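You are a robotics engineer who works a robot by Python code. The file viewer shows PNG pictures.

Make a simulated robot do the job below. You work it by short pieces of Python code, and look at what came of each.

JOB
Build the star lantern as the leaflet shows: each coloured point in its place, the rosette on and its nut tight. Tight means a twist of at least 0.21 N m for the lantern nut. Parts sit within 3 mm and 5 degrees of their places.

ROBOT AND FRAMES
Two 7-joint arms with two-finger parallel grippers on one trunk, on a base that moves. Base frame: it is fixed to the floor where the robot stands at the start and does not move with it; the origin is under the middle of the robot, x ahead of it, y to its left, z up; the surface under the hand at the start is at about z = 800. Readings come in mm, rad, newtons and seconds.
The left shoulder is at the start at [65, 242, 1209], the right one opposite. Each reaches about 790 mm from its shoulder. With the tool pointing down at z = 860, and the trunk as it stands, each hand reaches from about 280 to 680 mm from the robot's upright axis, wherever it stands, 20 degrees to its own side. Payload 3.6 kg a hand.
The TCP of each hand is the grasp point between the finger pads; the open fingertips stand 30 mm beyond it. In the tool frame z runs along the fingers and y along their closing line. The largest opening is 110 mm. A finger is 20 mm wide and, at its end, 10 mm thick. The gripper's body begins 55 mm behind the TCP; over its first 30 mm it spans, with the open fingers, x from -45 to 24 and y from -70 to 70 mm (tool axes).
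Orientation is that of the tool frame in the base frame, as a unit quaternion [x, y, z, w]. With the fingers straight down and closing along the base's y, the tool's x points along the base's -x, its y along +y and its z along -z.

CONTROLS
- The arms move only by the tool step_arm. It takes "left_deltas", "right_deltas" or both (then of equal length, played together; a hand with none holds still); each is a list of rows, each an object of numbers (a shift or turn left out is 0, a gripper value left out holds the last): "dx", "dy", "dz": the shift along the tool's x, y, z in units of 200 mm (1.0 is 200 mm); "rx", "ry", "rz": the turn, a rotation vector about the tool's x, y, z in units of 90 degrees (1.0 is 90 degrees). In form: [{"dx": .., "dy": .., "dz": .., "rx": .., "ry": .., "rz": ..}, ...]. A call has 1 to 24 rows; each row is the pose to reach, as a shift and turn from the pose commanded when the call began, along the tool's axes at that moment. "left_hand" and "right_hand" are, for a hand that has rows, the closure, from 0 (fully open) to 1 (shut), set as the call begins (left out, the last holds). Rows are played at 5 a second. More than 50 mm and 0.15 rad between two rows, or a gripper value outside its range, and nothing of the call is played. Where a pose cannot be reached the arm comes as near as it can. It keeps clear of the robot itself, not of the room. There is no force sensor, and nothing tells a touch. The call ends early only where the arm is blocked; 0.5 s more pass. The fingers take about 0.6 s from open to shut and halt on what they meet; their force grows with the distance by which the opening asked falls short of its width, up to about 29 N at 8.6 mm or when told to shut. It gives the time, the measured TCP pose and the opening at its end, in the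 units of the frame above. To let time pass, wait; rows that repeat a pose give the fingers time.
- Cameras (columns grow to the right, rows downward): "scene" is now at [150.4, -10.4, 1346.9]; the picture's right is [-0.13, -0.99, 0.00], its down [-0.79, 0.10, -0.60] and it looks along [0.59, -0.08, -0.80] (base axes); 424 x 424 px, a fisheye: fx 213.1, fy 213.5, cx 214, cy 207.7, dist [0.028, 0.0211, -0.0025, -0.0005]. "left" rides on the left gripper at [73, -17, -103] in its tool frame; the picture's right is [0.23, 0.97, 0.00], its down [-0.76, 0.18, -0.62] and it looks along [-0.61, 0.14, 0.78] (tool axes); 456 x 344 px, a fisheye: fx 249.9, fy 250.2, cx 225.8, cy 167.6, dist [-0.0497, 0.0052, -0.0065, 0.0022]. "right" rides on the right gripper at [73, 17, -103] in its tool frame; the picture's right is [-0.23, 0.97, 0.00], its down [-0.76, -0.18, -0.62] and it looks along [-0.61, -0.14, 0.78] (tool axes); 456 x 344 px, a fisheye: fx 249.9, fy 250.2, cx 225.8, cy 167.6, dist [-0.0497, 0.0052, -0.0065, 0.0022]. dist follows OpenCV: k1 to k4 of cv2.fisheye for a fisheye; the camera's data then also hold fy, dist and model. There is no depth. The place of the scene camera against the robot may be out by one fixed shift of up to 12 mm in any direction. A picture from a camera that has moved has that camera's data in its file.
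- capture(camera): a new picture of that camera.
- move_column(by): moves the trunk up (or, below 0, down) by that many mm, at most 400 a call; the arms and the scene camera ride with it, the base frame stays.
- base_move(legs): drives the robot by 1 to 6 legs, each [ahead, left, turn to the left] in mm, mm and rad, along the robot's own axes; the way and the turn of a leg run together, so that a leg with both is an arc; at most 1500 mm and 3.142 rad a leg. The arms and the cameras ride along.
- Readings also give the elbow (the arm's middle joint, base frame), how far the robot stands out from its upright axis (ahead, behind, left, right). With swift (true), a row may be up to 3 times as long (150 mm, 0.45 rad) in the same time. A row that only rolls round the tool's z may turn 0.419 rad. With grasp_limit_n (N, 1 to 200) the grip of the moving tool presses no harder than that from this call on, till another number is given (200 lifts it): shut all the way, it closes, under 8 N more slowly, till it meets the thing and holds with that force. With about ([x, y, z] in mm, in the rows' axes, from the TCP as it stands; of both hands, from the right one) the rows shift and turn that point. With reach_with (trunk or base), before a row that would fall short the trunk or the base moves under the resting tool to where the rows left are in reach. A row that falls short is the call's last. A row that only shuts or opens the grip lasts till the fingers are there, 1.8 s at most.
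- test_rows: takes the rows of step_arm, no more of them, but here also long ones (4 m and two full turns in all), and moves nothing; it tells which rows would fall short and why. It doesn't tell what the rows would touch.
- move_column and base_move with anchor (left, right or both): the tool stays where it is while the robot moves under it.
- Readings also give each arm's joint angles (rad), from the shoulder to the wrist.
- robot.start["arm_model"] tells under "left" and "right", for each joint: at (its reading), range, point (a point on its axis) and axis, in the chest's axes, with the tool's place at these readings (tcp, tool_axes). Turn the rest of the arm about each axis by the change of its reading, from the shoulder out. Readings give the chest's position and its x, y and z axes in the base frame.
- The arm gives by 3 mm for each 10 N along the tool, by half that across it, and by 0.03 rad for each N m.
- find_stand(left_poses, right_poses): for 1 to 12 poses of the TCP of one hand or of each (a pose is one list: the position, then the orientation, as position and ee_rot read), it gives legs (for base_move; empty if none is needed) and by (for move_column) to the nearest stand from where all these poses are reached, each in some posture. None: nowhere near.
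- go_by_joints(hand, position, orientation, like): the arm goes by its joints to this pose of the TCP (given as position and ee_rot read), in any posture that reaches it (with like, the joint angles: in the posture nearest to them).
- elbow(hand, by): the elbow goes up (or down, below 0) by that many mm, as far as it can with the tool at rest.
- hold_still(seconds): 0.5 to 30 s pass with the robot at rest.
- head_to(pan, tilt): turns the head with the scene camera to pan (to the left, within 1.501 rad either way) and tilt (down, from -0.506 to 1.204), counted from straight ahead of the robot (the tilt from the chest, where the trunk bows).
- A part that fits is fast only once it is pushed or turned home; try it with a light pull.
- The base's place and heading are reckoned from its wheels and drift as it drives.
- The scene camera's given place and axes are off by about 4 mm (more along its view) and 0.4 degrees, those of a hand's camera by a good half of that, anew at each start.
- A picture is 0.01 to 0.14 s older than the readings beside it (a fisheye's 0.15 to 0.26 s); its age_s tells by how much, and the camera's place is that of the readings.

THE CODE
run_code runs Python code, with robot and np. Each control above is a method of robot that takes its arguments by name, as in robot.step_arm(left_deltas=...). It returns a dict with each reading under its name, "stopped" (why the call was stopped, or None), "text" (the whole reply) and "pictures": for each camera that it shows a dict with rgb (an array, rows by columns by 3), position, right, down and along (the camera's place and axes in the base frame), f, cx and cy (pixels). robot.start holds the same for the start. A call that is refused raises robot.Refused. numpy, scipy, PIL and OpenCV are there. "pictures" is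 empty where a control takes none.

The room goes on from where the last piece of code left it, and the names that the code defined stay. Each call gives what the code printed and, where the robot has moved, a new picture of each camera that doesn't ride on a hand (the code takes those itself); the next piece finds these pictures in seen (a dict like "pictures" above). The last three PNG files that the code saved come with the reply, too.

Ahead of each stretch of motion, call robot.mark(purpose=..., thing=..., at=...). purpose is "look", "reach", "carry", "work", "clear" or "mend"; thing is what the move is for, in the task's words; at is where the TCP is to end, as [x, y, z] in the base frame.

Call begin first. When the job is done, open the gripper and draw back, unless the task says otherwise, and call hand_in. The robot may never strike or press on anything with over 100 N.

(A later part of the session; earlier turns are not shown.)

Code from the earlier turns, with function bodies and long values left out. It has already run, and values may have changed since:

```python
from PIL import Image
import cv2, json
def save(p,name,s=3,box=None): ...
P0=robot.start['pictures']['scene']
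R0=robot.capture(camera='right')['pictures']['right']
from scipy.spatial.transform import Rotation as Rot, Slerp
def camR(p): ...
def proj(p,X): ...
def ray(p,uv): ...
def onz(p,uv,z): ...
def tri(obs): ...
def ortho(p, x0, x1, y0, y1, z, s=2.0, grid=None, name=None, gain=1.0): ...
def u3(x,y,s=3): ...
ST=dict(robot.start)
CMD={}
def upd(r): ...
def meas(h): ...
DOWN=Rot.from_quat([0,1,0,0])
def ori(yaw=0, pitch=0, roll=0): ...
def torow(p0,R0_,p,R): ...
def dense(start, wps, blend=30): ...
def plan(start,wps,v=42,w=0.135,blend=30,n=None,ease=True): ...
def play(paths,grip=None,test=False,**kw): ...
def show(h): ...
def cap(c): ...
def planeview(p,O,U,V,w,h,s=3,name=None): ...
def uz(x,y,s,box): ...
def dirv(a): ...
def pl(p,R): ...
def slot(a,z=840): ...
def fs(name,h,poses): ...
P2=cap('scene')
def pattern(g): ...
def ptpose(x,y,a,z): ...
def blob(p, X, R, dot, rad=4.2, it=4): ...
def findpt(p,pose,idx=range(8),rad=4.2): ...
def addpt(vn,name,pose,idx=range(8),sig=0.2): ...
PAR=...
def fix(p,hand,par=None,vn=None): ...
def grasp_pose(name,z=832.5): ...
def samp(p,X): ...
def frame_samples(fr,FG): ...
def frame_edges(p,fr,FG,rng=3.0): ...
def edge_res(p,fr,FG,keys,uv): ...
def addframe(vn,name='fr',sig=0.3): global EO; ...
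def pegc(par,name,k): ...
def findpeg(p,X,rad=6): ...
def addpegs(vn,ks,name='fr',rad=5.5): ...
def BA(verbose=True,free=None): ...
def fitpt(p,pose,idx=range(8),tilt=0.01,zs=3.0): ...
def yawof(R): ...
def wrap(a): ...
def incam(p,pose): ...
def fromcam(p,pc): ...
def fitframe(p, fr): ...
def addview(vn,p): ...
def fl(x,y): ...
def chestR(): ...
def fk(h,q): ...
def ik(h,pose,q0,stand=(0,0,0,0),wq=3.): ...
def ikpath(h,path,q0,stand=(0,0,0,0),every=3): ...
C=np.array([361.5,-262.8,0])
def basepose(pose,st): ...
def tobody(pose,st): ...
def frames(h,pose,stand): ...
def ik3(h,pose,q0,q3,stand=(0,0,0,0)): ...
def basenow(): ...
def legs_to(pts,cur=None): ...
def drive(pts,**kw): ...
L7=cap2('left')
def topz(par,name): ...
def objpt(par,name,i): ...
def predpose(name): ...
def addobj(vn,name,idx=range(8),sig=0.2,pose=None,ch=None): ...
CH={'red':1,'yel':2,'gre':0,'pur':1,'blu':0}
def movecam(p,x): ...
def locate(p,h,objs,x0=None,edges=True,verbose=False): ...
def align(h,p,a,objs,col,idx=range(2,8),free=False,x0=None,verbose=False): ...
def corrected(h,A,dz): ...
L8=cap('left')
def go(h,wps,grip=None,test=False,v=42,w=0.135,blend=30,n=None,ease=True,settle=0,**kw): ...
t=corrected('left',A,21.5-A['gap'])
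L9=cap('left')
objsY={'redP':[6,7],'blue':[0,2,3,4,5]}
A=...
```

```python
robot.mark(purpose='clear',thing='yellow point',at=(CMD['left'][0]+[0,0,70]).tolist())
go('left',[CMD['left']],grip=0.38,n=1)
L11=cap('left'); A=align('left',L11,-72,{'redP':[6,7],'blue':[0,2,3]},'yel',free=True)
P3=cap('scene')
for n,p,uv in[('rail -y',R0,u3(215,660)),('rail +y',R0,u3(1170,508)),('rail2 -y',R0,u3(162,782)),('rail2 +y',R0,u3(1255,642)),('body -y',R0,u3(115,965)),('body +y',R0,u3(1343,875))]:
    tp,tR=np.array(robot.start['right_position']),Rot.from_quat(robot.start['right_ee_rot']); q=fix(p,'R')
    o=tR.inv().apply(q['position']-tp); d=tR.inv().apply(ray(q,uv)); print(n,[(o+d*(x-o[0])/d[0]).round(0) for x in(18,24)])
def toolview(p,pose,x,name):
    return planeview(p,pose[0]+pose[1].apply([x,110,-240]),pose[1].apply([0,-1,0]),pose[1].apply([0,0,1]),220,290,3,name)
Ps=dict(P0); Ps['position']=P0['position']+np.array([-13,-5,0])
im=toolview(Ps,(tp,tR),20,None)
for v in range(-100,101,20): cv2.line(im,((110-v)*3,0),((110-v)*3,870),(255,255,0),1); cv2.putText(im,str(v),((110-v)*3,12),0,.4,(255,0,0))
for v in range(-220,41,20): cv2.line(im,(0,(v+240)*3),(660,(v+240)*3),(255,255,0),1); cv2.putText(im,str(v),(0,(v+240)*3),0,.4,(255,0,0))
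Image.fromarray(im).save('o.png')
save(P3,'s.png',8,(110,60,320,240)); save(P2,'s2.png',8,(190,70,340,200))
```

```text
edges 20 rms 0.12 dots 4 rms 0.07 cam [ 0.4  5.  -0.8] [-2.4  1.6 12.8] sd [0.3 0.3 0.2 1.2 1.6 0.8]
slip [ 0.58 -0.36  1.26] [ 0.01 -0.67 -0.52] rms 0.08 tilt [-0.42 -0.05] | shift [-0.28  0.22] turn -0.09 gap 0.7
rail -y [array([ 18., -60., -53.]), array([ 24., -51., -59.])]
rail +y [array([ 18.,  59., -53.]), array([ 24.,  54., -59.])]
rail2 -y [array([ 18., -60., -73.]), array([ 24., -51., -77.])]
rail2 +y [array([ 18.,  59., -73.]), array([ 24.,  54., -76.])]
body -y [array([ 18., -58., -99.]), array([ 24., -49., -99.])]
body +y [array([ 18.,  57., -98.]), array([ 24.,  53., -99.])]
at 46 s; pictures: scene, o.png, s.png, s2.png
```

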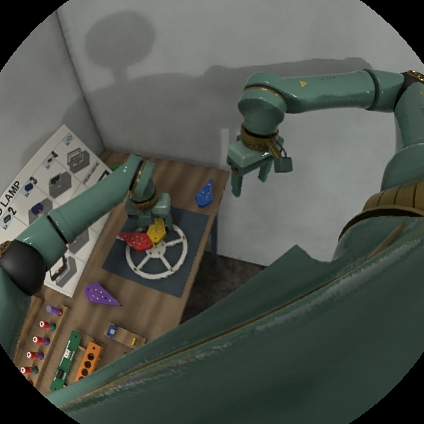

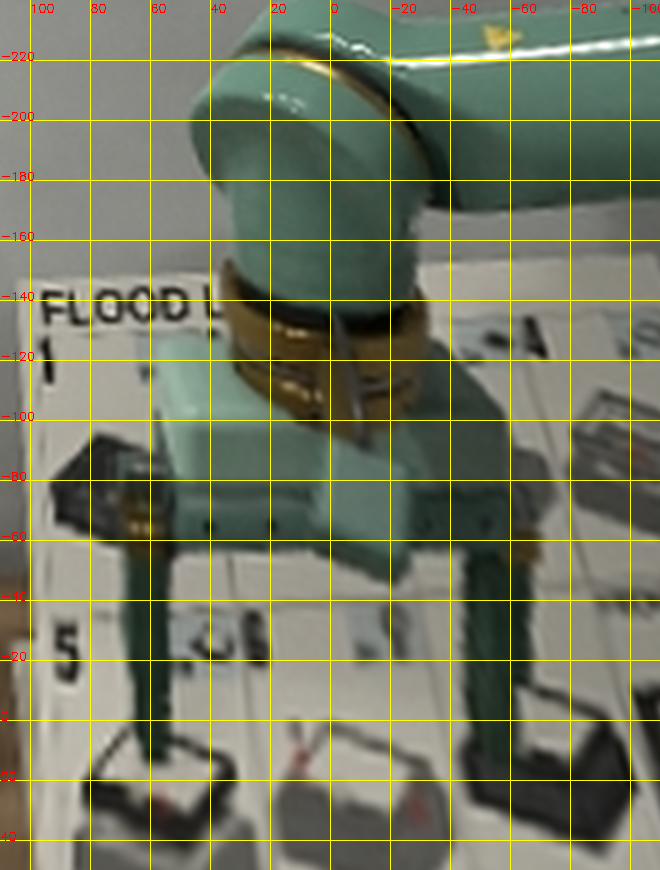

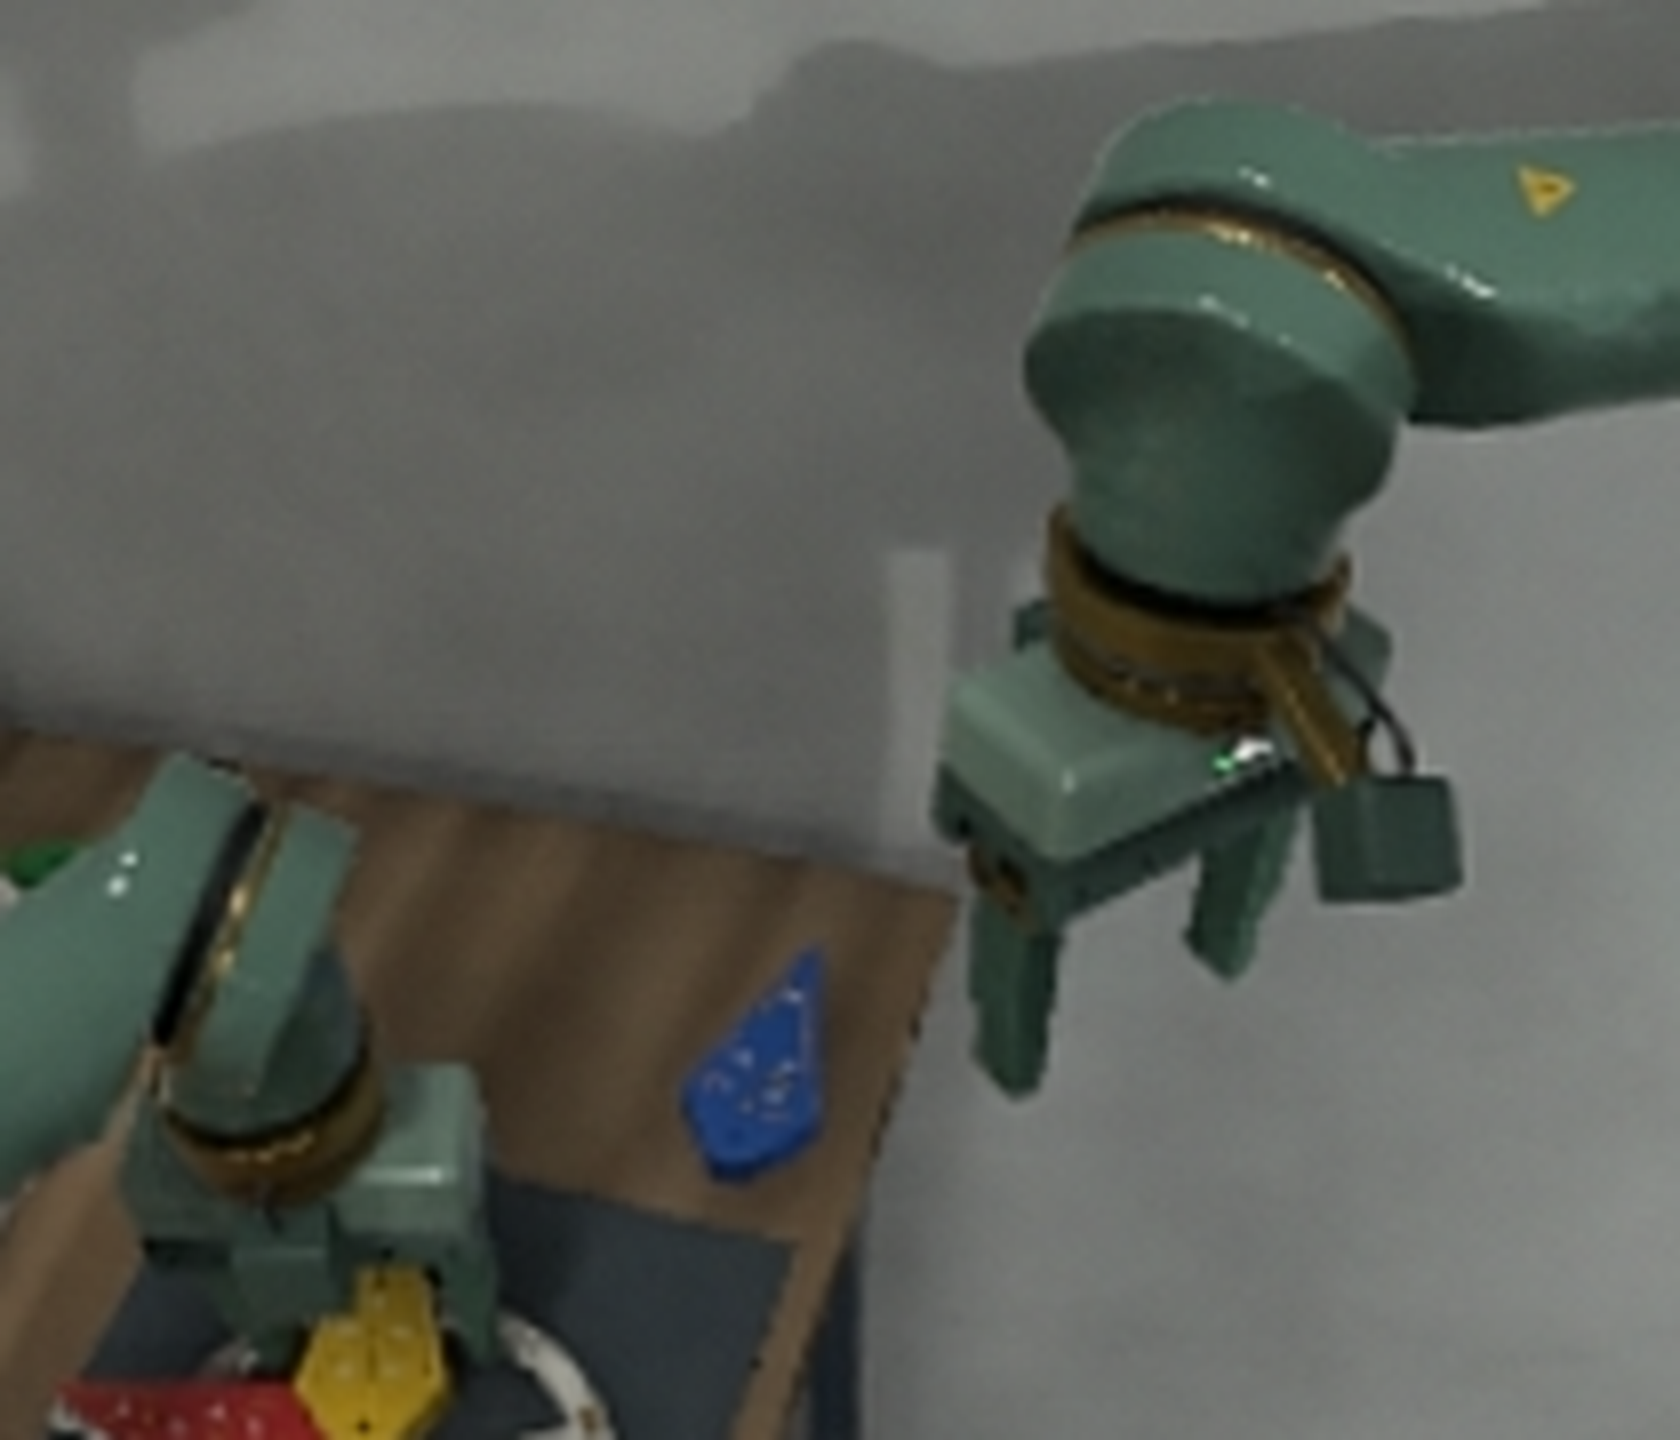

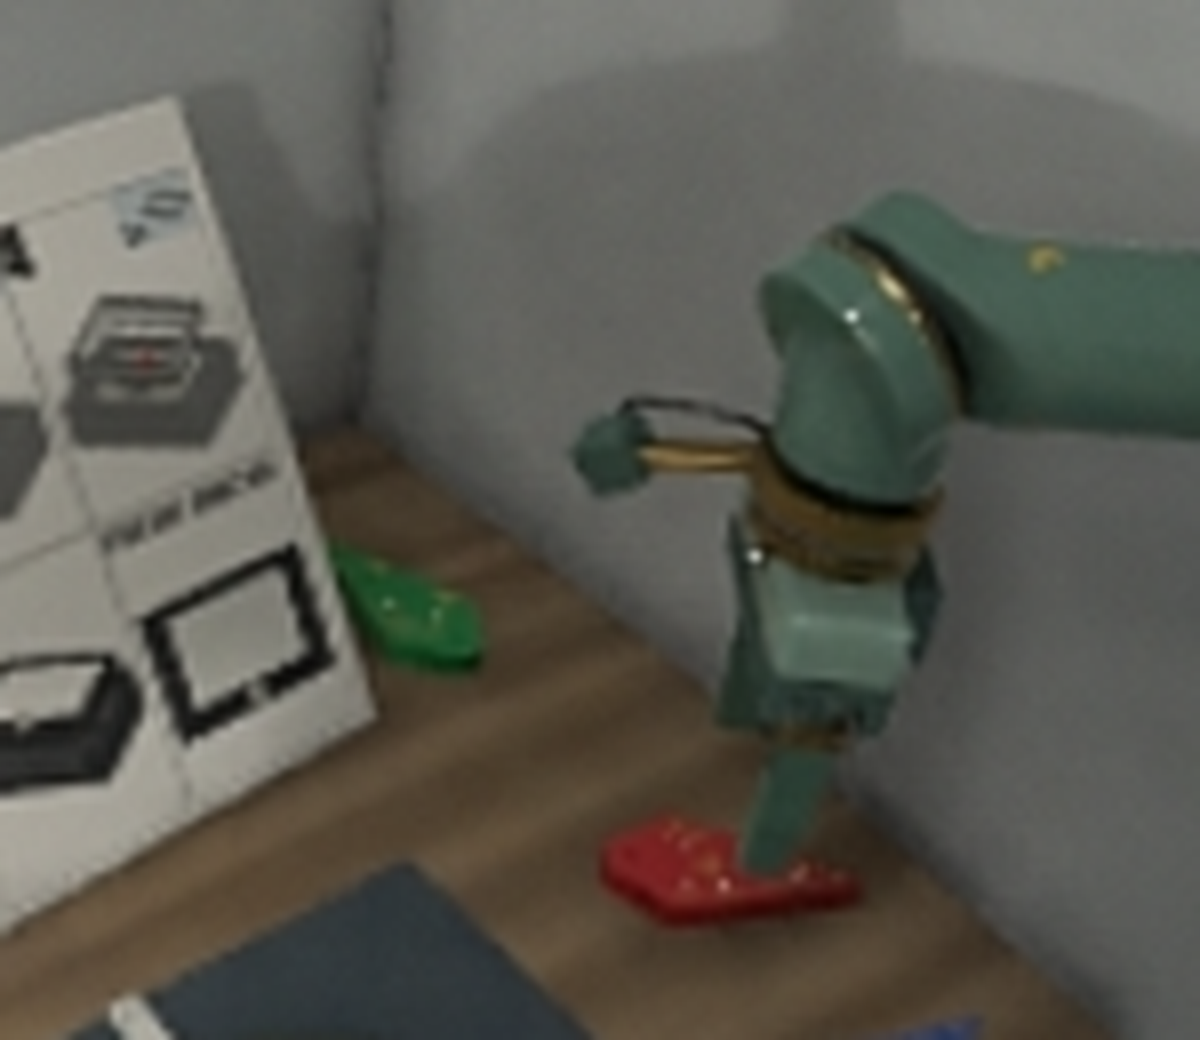

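```python
p0,Rq=CMD['left']
go('left',[(p0+[0,0,140],Rq)],v=38,settle=1); show('left')
L12=cap('left'); save(L12,'l.png',3)
tasks=[('green hov',(630,-520,900),4),('green',(630,-520,833),4),('green pl',slot(-144,842),-144),('purple',(457,-81,833),179),('purple pl',slot(144,842),144),('blue',(283,-486,833),-91),('blue pl',slot(72,842),72)]
for st in[(100,0,0,0),(70,-20,10,0),(50,-30,18,0)]:
    print(st)
    for n,p,a in tasks:
        ps=(np.array(p,float),ori(a))
        print('  ',n,*ik3('right',ps,[1.7,.9,-2.1,1.8,-2,1.3,0],-2.1,st),robot.find_stand(right_poses=[pl(*basepose(tobody(ps,st),(*basenow(),0)))])['text'].replace('\n',' '))
```

```text
left pos [ 378.  -325.2  982.2] err [-1.9 -0.4  1.2] rot err deg [ 0.    0.   -0.09] w 68.4 q [1.574, -0.07, -1.525, 1.26, -2.33, 1.929, 0.147] elb [478.5, -51.2, 1173.4] chest [106.7, 10.6, 1212.4] t 47.5
(100, 0, 0, 0)
   green hov [ 1.72  0.96 -2.1   0.99 -1.65  1.36  2.65] 0.0 [ 364. -482. 1198.] legs: [[75.0, -75.0, 0.0]] by: 0.0
   green [ 1.54  0.86 -2.1   0.82 -1.5   1.22  2.61] 0.0 [ 381. -462. 1160.] legs: [] by: -200.0
   green pl [ 1.32  1.39 -2.1   2.53 -2.79  1.38  0.32] 0.0 [ 234. -544. 1166.] legs: [] by: 100.0
   purple [ 1.59  0.38 -2.1   1.96 -2.27  1.29  1.35] 0.0 [ 460. -334. 1164.] legs: [] by: 0.0
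   purple pl [ 1.31  1.05 -2.1   2.55 -2.89  1.56  1.85] 0.0 [ 322. -500. 1128.] legs: [] by: 100.0
   blue [ 1.4   1.92 -2.1   2.18 -2.29  1.01 -1.43] 0.0 [  79. -543. 1220.] legs: [] by: 0.0
   blue pl [ 1.48  0.89 -2.1   2.36 -2.61  1.44  3.1 ] 0.0 [ 371. -469. 1149.] legs: [] by: 0.0
(70, -20, 10, 0)
   green hov [ 1.74  1.18 -2.1   1.09 -1.7   1.36  2.71] 0.0 [ 363. -497. 1201.] legs: [[75.0, -75.0, 0.0]] by: 0.0
   green [ 1.54  1.08 -2.1   0.93 -1.52  1.18  2.69] 0.0 [ 383. -477. 1169.] legs: [] by: -200.0
   green pl [ 1.26  1.5  -2.1   2.56 -2.83  1.33  0.45] 0.0 [ 264. -546. 1176.] legs: [] by: 100.0
   purple [ 1.59  0.53 -2.1   1.99 -2.28  1.28  1.4 ] 0.0 [ 473. -333. 1166.] legs: [] by: -100.0
   purple pl [ 1.28  1.15 -2.1   2.58 -2.92  1.53  1.97] 0.0 [ 352. -495. 1134.] legs: [] by: 100.0
   blue [ 1.25  2.04 -2.1   2.21 -2.28  0.85 -1.27] 0.0 [ 112. -552. 1247.] legs: [] by: 0.0
   blue pl [ 1.47  1.03 -2.1   2.39 -2.63  1.42 -3.11] 0.0 [ 391. -467. 1153.] legs: [] by: 0.0
(50, -30, 18, 0)
   green hov [ 1.76  1.36 -2.1   1.13 -1.73  1.37  2.71] 0.0 [ 363. -498. 1200.] legs: [[75.0, -75.0, 0.0]] by: 0.0
   green [ 1.53  1.25 -2.1   0.98 -1.5   1.15  2.7 ] 0.0 [ 387. -478. 1174.] legs: [] by: -200.0
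   green pl [ 1.19  1.63 -2.1   2.57 -2.86  1.25  0.54] 0.0 [ 281. -538. 1193.] legs: [] by: 100.0
   purple [ 1.59  0.69 -2.1   2.03 -2.31  1.28  1.44] 0.0 [ 482. -331. 1166.] legs: [] by: 0.0
   purple pl [ 1.23  1.28 -2.1   2.6  -2.95  1.49  2.04] 0.0 [ 366. -488. 1145.] legs: [] by: 100.0
   blue [ 1.07  2.1  -2.1   2.21 -2.26  0.63 -1.09] 0.0 [ 159. -545. 1278.] legs: [] by: 0.0
   blue pl [ 1.44  1.18 -2.1   2.43 -2.65  1.4  -3.07] 0.0 [ 399. -464. 1159.] legs: [] by: 0.0
at 47 s; pictures: scene, l.png
```

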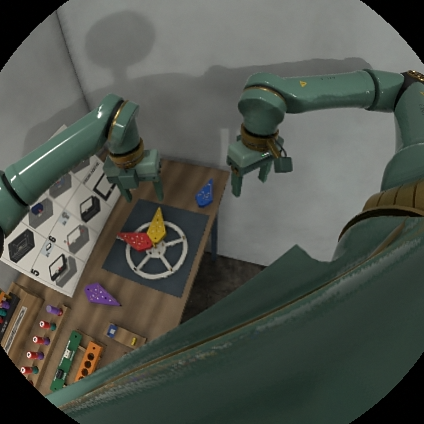

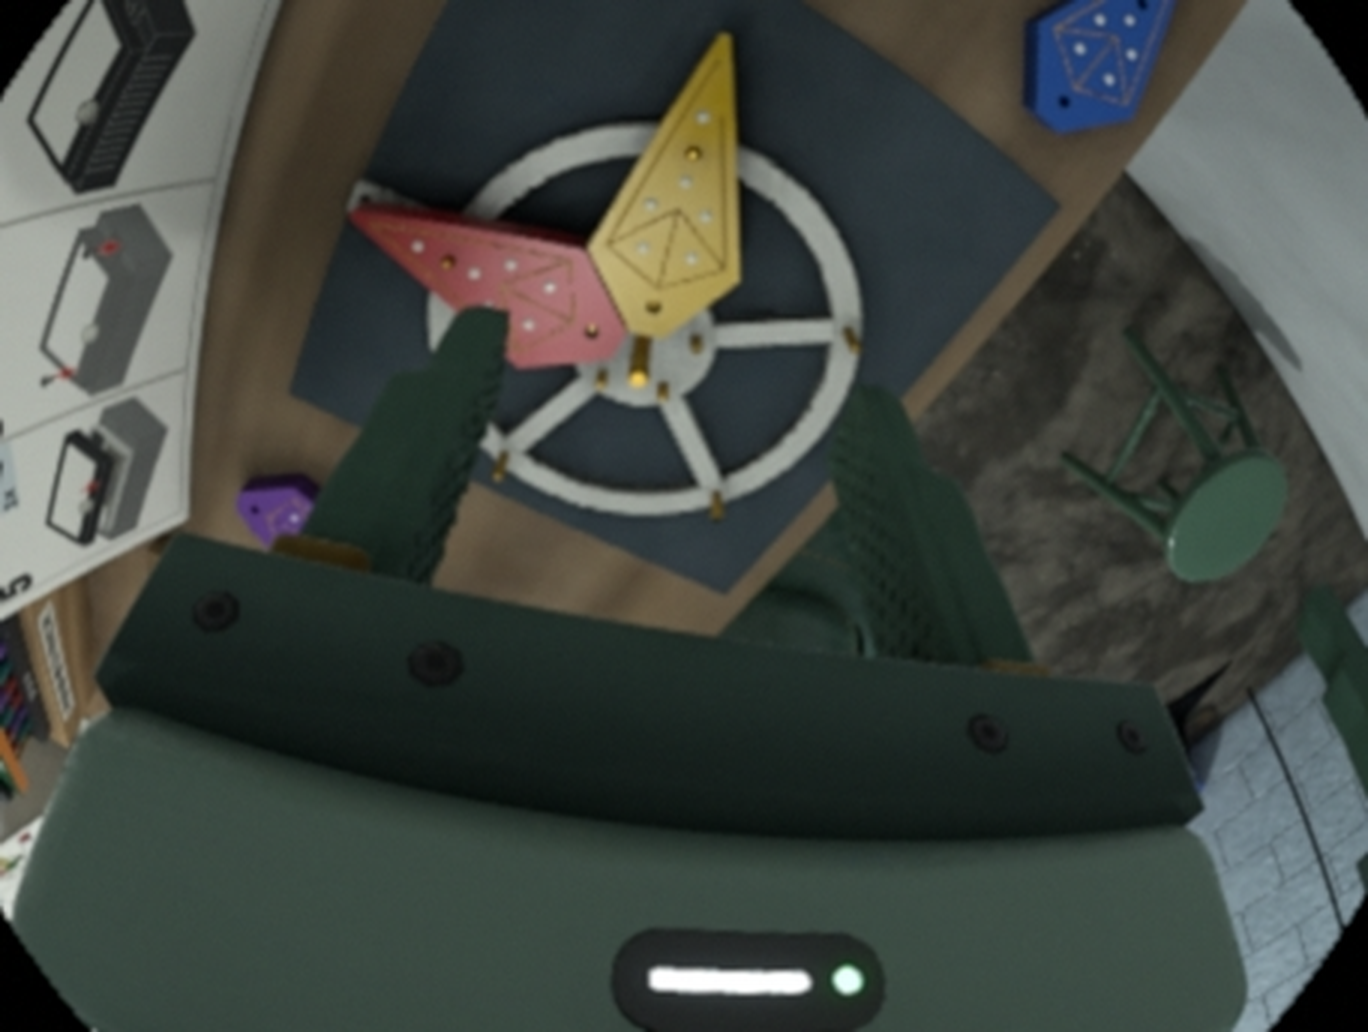

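```python
def locate_placed(p,h,objs,name,a,idx=range(2,8)):
    q,info=locate(p,h,objs); q['dotch']=CH[name[:3]]; f=PAR['fr']
    pose0=ptpose(*(f[:2]+PAR['FG'][5]*dirv(f[2]+a)[:2]),f[2]+a,topz(PAR,name)); pose,rms=fitpt(q,pose0,idx,tilt=.003,zs=1)
    print(info); print(name,'off',(pose[0]-pose0[0]).round(2),'turn %.2f'%wrap(yawof(pose[1])-f[2]-a),'rms %.2f'%rms)
    pose,rms=fitpt(q,pose0,idx,tilt=.0005,zs=.02); PAR[name]=np.r_[pose[0][:2],yawof(pose[1])]; print(PAR[name].round(2),round(rms,2))
locate_placed(L12,'left',{'redP':[3,5,6,7],'blue':[0,2,3,4,5]},'yellowP',-72)
for st in[(75,35,-30,0),(85,40,-25,0)]:
    print(st)
    for n,p,a in tasks[2:]:
        ps=(np.array(p,float),ori(a))
        print('  ',n,*ik3('right',ps,[1.7,.9,-2.1,1.8,-2,1.3,0],-2.1,st),robot.find_stand(right_poses=[pl(*basepose(tobody(ps,st),(*basenow(),0)))])['text'].replace('\n',' '))
    for n,p,a in[('ros',(286,387,833),-90),('C',C+[0,0,860],-90),('nut',(730,282,833),-90),('nut hov',(730,282,1000),-90)]:
        ps=(np.array(p,float),ori(a))
        print('  L',n,*ik3('left',ps,[1.3,.5,-1.5,1.3,-2.3,1.8,0],-1.6,st),robot.find_stand(left_poses=[pl(*basepose(tobody(ps,st),(*basenow(),0)))])['text'].replace('\n',' '))
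```

```text
edges 108 rms 0.20 dots 9 rms 0.13 cam [0.1 4.2 0.7] [-2.2  0.8  7.3] sd [0.4 0.3 0.2 1.  1.5 0.6]
yellowP off [-0.2   0.    1.04] turn 0.16 rms 0.13
[ 367.96 -283.26  -71.93] 0.14
(75, 35, -30, 0)
   green pl [ 1.61  0.68 -2.1   2.05 -2.29  1.29 -0.04] 0.0 [ 143. -487. 1173.] legs: [] by: 0.0
   purple [ 1.6  -0.18 -2.1   1.38 -1.91  1.24  0.74] 0.0 [ 309. -285. 1166.] legs: [[75.0, 0.0, 0.0]] by: 0.0
   purple pl [ 1.59  0.49 -2.1   2.09 -2.35  1.34  1.45] 0.0 [ 194. -456. 1165.] legs: [] by: 0.0
   blue [ 1.63  1.02 -2.1   1.73 -2.04  1.17 -1.63] 0.0 [  43. -517. 1182.] legs: [] by: 0.0
   blue pl [ 1.64  0.28 -2.1   1.84 -2.13  1.25  2.64] 0.0 [ 242. -413. 1177.] legs: [] by: -100.0
  L ros [-0.14  1.85 -1.6   2.46  2.46  0.76 -2.43] 0.0 [ 417.  472. 1267.] legs: [] by: 0.0
  L C [ 1.28 -0.15 -1.6   1.3  -2.55  1.8   3.  ] 0.0 [ 454.    9. 1084.] legs: [] by: -100.0
  L nut [ 1.26  1.22 -1.6   1.27 -1.95  1.31  1.78] 0.0 [ 498.  397. 1152.] legs: [] by: -100.0
  L nut hov [ 1.67  1.37 -1.6   1.47 -2.15  1.83  1.62] 0.0 [ 480.  427. 1206.] legs: [] by: 0.0
(85, 40, -25, 0)
   green pl [ 1.59  0.85 -2.1   2.15 -2.37  1.32 -0.01] 0.0 [ 151. -497. 1169.] legs: [] by: 0.0
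   purple [ 1.62 -0.05 -2.1   1.53 -1.98  1.23  0.86] 0.0 [ 337. -300. 1170.] legs: [] by: 0.0
   purple pl [ 1.56  0.63 -2.1   2.2  -2.44  1.38  1.5 ] 0.0 [ 208. -466. 1158.] legs: [] by: 0.0
   blue [ 1.62  1.2  -2.1   1.82 -2.09  1.17 -1.62] 0.0 [  44. -518. 1184.] legs: [] by: 0.0
   blue pl [ 1.63  0.43 -2.1   1.96 -2.23  1.28  2.71] 0.0 [ 260. -427. 1174.] legs: [] by: 100.0
  L ros [ 0.01  1.85 -1.6   2.5   2.71  0.76 -2.72] 0.0 [ 380.  508. 1268.] legs: [] by: 0.0
  L C [ 1.25 -0.29 -1.6   1.17 -2.57  1.81  2.92] 0.0 [ 433.   16. 1083.] legs: [[0.0, -75.0, 0.0]] by: 0.0
  L nut [ 1.3   1.09 -1.6   1.24 -2.01  1.36  1.79] 0.0 [ 497.  406. 1142.] legs: [] by: -100.0
  L nut hov [ 1.67  1.23 -1.6   1.45 -2.15  1.84  1.65] 0.0 [ 484.  434. 1205.] legs: [] by: -100.0
at 47 s; pictures: scene
```

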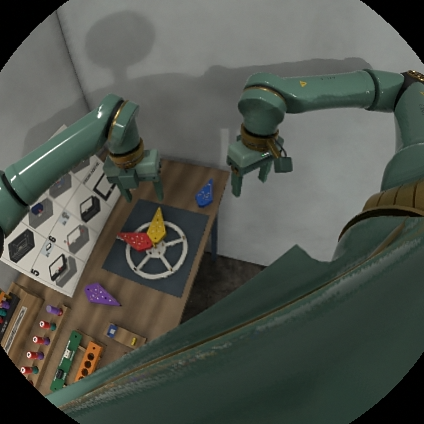

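```python
def B2W(p,yaw,pitch=0): return basepose((np.array(p,float),ori(yaw,pitch)),(*basenow(),0))
lp=plan(CMD['left'],[B2W((420,120,1010),150),B2W((300,330,1000),150)],blend=80,n=20)
rp=plan(CMD['right'],[B2W((360,-295,1003),-90),B2W((375,-290,1006),-180),B2W((390,-285,1010),-270)],blend=0,n=20)
print(max((a[1].inv()*b[1]).magnitude() for a,b in zip(rp,rp[1:])))
print(play({'left':lp,'right':rp},test=True)['text'])
st=(*basenow(),0)
ikpath('left',lp,ST['left_joint angles'],st,every=6); ikpath('right',rp,ST['right_joint angles'],st,every=6)
for yw in(150,120,90,180):
    print(yw,*ik3('left',(np.array([286,387,900.]),ori(yw)),[1.3,.5,-1.5,1.3,-2.3,1.8,0],-1.5,(100,0,0,0)),*ik3('left',(np.array([286,387,832.]),ori(yw)),[1.3,.5,-1.5,1.3,-2.3,1.8,0],-1.5,(100,0,0,0)))
```

```text
0.24791520949962653
right hand would fall short: row 14, 15, 16, 17, 18, 19, 20 (row 14: joint 3, 7 at its end (1 is at the shoulder); short by 2.0 mm and 2.391 rad; another posture of the arm reaches the last pose; with reach_with the robot looks for a place from which the rows are in reach)
0 [ 386. -313.  983.] [ 1.57 -0.03 -1.52  1.32 -2.33  1.94  0.16] err 0.0 elbow [ 491.  -44. 1172.]
6 [ 448. -187. 1002.] [ 1.59  0.43 -1.49  1.85 -2.32  1.99  0.22] err 0.0 elbow [ 571.   75. 1179.]
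12 [ 489.  -51. 1006.] [ 1.57  0.91 -1.47  2.24 -2.28  1.98  0.15] err 0.0 elbow [ 589.  220. 1185.]
18 [ 515.   89. 1000.] [ 1.54  1.46 -1.49  2.46 -2.23  1.87 -0.11] err 0.6 elbow [ 525.  378. 1201.]
19 [ 516.   99. 1000.] [ 1.53  1.5  -1.48  2.46 -2.22  1.86 -0.15] err 2.2 elbow [ 517.  387. 1203.]
0 [ 147. -413. 1000.] [ 2.16  1.25 -2.16  2.34 -2.06  1.63 -2.44] err 0.0 elbow [-128. -482. 1249.]
6 [ 161. -418. 1003.] [ 2.03  1.22 -2.01  2.29 -2.08  1.68 -0.98] err 0.0 elbow [-116. -487. 1241.]
12 [ 175. -424. 1006.] [ 1.91  1.19 -1.86  2.24 -2.11  1.75  0.47] err 0.0 elbow [-105. -491. 1230.]
18 [ 189. -429. 1010.] [ 1.78  1.16 -1.7   2.19 -2.15  1.83  1.91] err 0.0 elbow [ -93. -494. 1217.]
19 [ 190. -430. 1010.] [ 1.77  1.16 -1.68  2.18 -2.15  1.83  2.02] err 0.0 elbow [ -92. -494. 1216.]
150 [ 0.84  1.89 -1.5   2.58 -2.44  1.14  0.04] 0.0 [ 119.  547. 1264.] [ 0.63  1.7  -1.5   2.42 -2.64  1.03  0.22] 0.0 [ 159.  555. 1221.]
120 [ 0.84  1.89 -1.5   2.58 -2.44  1.14 -0.49] 0.0 [ 119.  547. 1264.] [ 0.63  1.7  -1.5   2.42 -2.64  1.03 -0.3 ] 0.0 [ 159.  555. 1221.]
90 [ 0.84  1.89 -1.5   2.58 -2.44  1.14 -1.01] 0.0 [ 119.  547. 1264.] [ 0.63  1.7  -1.5   2.42 -2.64  1.03 -0.82] 0.0 [ 159.  555. 1221.]
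180 [ 0.84  1.89 -1.5   2.58 -2.44  1.14  0.56] 0.0 [ 119.  547. 1264.] [ 0.63  1.7  -1.5   2.42 -2.64  1.03  0.75] 0.0 [ 159.  555. 1221.]
at 47 s; pictures: scene
```

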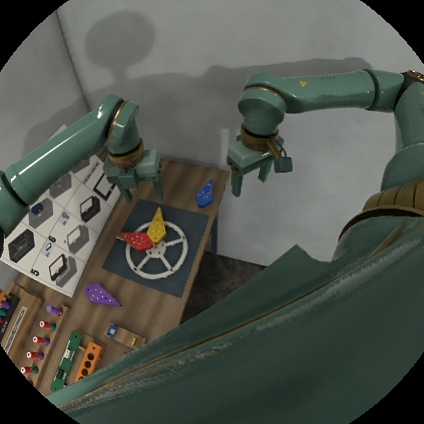

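```python
def torows(h,p):
    rows=[];prev=np.zeros(3)
    for q in p:
        r=torow(*CMD[h],*q); v=np.array([r['rx'],r['ry'],r['rz']]); n=np.linalg.norm(v)
        if n>1e-6:
            c=[v*(n+4*k)/n for k in(-1,0,1)]; v=min(c,key=lambda a:np.linalg.norm(a-prev))
        prev=v; r.update(rx=float(v[0]),ry=float(v[1]),rz=float(v[2])); rows.append(r)
    return rows
def play(paths,grip=None,test=False,**kw):
    n=max(len(p) for p in paths.values())
    paths={h:p+[p[-1]]*(n-len(p)) for h,p in paths.items()}
    k=int(np.ceil(n/24)); m=int(np.ceil(n/k)); r=None
    if test:
        return robot.test_rows(**{h+'_deltas':torows(h,p if n<=24 else [p[int(round(i))] for i in np.linspace(0,n-1,24)]) for h,p in paths.items()})
    for c in range(k):
        a={h+'_deltas':torows(h,p[c*m:(c+1)*m]) for h,p in paths.items()}
        if grip and c==0:
            for h,g in grip.items(): a[h+'_hand']=float(g)
        r=upd(robot.step_arm(**a,**kw))
        for h,p in paths.items(): CMD[h]=p[c*m:(c+1)*m][-1]
        if r['stopped']:
            print(r['text'])
            for h in paths: CMD[h]=meas(h)
            break
    return r
lp=plan(CMD['left'],[B2W((430,120,1005),150),B2W((350,300,1000),150)],blend=80,n=20)
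tt=play({'left':lp,'right':rp},test=True)['text']; print(tt)
if 'every row' in tt:
    robot.mark(purpose='reach',thing='green point',at=[630,-520,833])
    play({'left':lp,'right':rp},swift=True); show('left'); show('right'); print(ST['stands out'])
    eb=tobody((np.array(ST['right_elbow']),DOWN),(*basenow(),0)); print('right elbow in body',eb[0],np.hypot(*eb[0][:2]))
```

```text
every row is in reach
left pos [ 534.4   42.4 1000.3] err [-1.1 -1.6  0.3] rot err deg [-0.41  0.01 -0.16] w 68.4 q [1.55, 1.281, -1.496, 2.316, -2.243, 1.878, -0.087] elb [551.9, 332.2, 1201.3] chest [105.3, 13.4, 1215.1] t 52.8
right pos [ 187.7 -428.2 1009.7] err [-2.   1.3 -0.3] rot err deg [ 0.21  0.1  -0.05] w 70.7 q [1.733, 1.147, -1.658, 2.176, -2.168, 1.841, 2.016] elb [-93.9, -495.0, 1217.3] chest [105.3, 13.4, 1215.1] t 52.8
[450.0, 324.0, 597.0, 580.0]
right elbow in body [ 215.08187265 -517.58623248 1217.3       ] 560.4959589506421
at 53 s; pictures: scene
```

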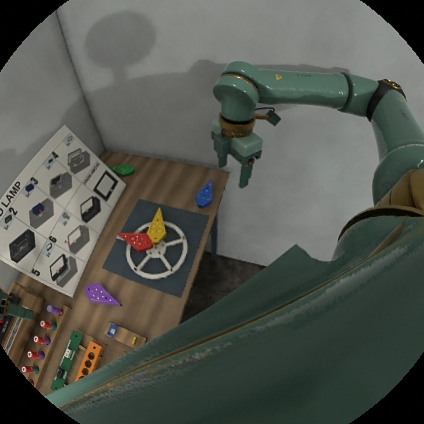

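```python
def drive(pts,**kw):
    b0=basenow(); L=legs_to(pts); print('legs',np.round(L,3)); m0={h:meas(h) for h in CMD}
    r=upd(robot.base_move(legs=L,**kw)); b1=basenow(); print('base',b1.round(2),ST['stands out'])
    H=Rot.from_euler('z',b1[2]-b0[2],degrees=True)
    for h in CMD: CMD[h]=(meas(h)[0]+H.apply(CMD[h][0]-m0[h][0]),H*CMD[h][1])
    return r
drive([(85,5,10)]); show('left'); show('right')
# approach pose in front of the gap
ap=(np.array([560,-520,935.]),ori(4))
rp=plan(CMD['right'],[(np.array([530,-400,985.]),ori(45)),ap],blend=60,w=.14)
lp=plan(CMD['left'],[(np.array([286,387,890.]),ori(165))],n=len(rp))
print(len(rp),play({'left':lp,'right':rp},test=True)['text'])
st=(*basenow(),0)
ikpath('left',lp,ST['left_joint angles'],st,every=6); ikpath('right',rp,ST['right_joint angles'],st,every=4)
P4=cap('scene'); save(P4,'s.png',3)
```

```text
legs [[ 19.732 -31.693   0.874]]
base [79.3  4.8 10.6] [450.0, 318.0, 597.0, 580.0]
left pos [ 375.4  366.  1001.1] err [ 0.6 -1.9  0.3] rot err deg [-0.17 -0.32  0.17] w 68.4 q [1.55, 1.283, -1.494, 2.318, -2.243, 1.878, -0.087] elb [162.7, 563.0, 1200.1] chest [128.1, 14.5, 1214.7] t 55.4
right pos [ 520.9 -199.6 1010.3] err [-2.3 -0.7 -0.3] rot err deg [-0.01  0.16  0.11] w 70.7 q [1.731, 1.147, -1.66, 2.176, -2.168, 1.84, 2.016] elb [393.6, -455.9, 1216.9] chest [128.1, 14.5, 1214.7] t 55.4
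14 every row is in reach
0 [371. 369. 996.] [ 1.55  1.29 -1.5   2.31 -2.25  1.88 -0.11] err 0.0 elbow [ 155.  562. 1195.]
6 [330. 378. 945.] [ 1.41  1.41 -1.57  2.4  -2.33  1.7   0.01] err 0.0 elbow [ 117.  566. 1187.]
12 [289. 386. 894.] [ 1.27  1.5  -1.68  2.43 -2.45  1.49  0.12] err 0.0 elbow [  86.  566. 1185.]
13 [286. 387. 890.] [ 1.26  1.5  -1.69  2.43 -2.45  1.48  0.13] err 0.0 elbow [  84.  566. 1185.]
0 [ 524. -214. 1009.] [ 1.74  1.17 -1.65  2.15 -2.17  1.85  2.03] err 0.0 elbow [ 382. -466. 1213.]
4 [ 527. -321.  995.] [ 1.7   1.45 -1.66  2.07 -2.18  1.81  2.22] err 0.0 elbow [ 309. -510. 1207.]
8 [ 536. -423.  975.] [ 1.67  1.59 -1.69  1.86 -2.14  1.73  2.43] err 0.0 elbow [ 267. -524. 1205.]
12 [ 558. -510.  939.] [ 1.61  1.55 -1.74  1.51 -2.02  1.57  2.69] err 0.0 elbow [ 277. -521. 1201.]
13 [ 560. -520.  935.] [ 1.61  1.54 -1.75  1.46 -2.    1.55  2.72] err 0.0 elbow [ 280. -520. 1201.]
at 55 s; pictures: scene, s.png
```

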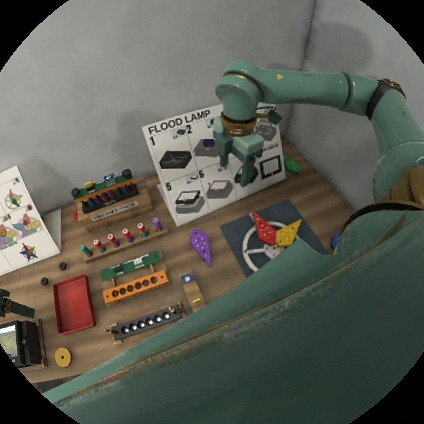

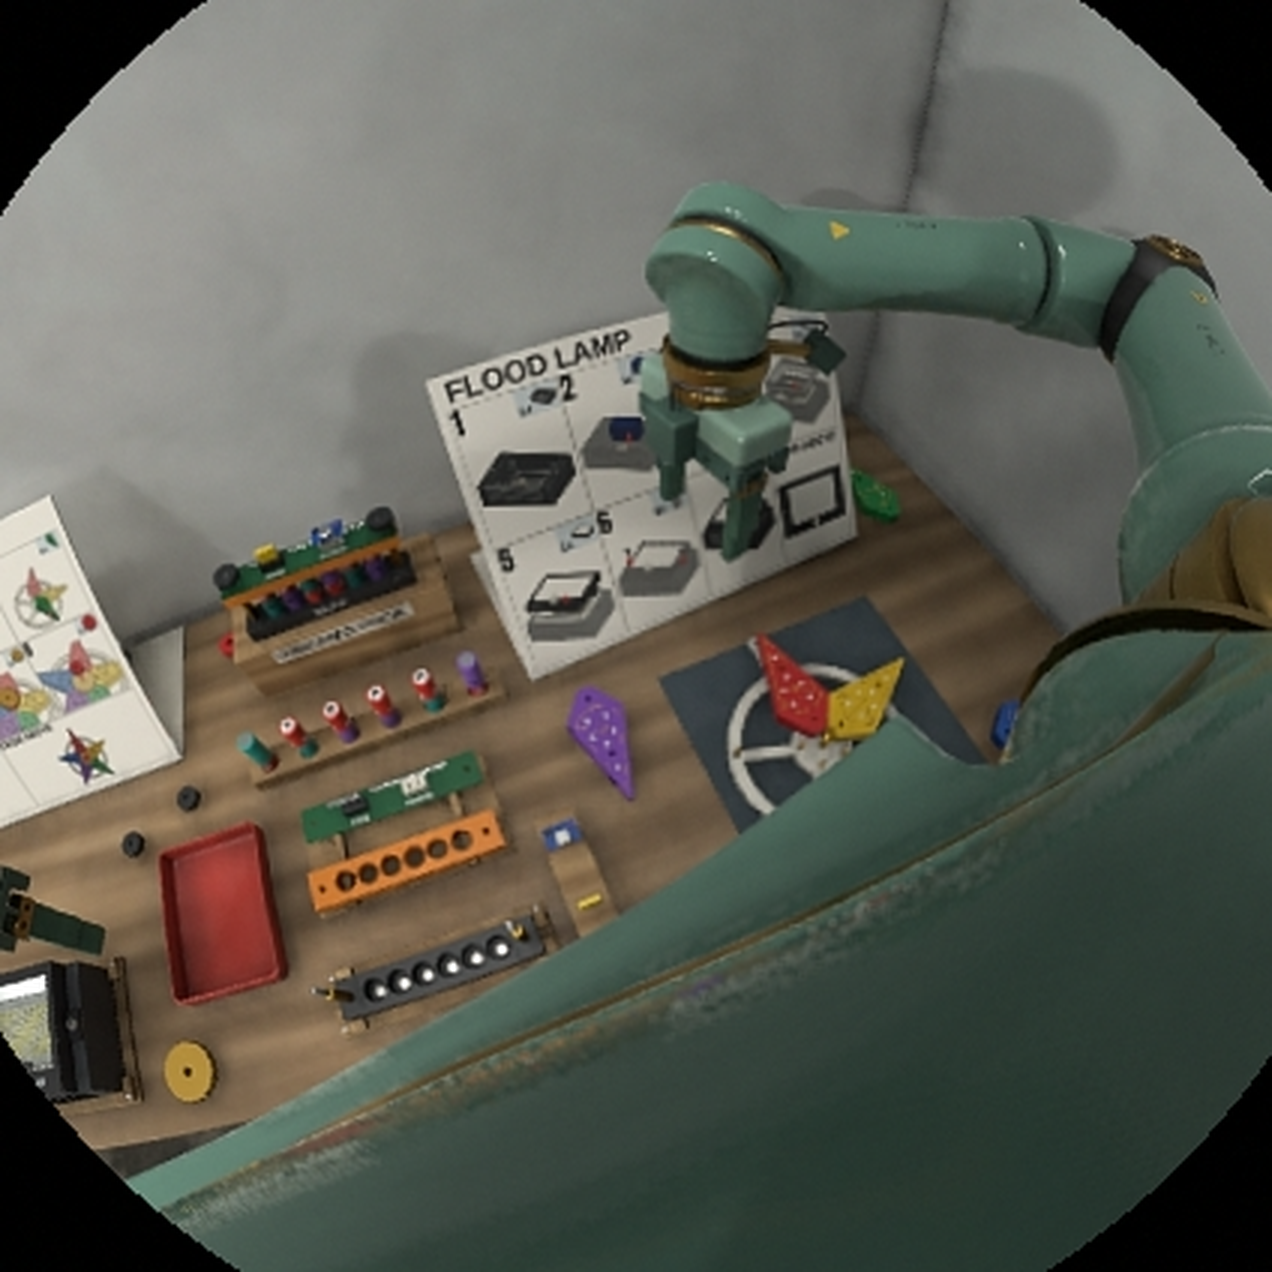

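```python
robot.mark(purpose='reach',thing='green point',at=[630,-520,833])
play({'left':lp+[lp[-1]]*2,'right':rp+[rp[-1]]*2}); show('left'); show('right')
R10=cap('right'); L13=cap('left'); save(R10,'r.png',3); save(L13,'l.png',3)
ortho(fix(R10,'R'),540,740,-640,-420,PAR['zt'][0],5,10,'o.png',1.6)
```

```text
left pos [285.2 384.6 890. ] err [-0.8 -2.4  0. ] rot err deg [-0.39 -0.3  -0.17] w 68.4 q [1.21, 1.499, -1.663, 2.443, -2.475, 1.463, 0.155] elb [87.7, 569.1, 1188.0] chest [127.7, 14.6, 1214.7] t 59.5
right pos [ 557.3 -521.1  934.6] err [-2.7 -1.1 -0.4] rot err deg [-0.12  0.23  0.13] w 70.7 q [1.487, 1.557, -1.646, 1.477, -2.0, 1.539, 2.723] elb [279.3, -522.1, 1200.8] chest [127.7, 14.6, 1214.7] t 59.5
at 59 s; pictures: scene, r.png, l.png, o.png
```

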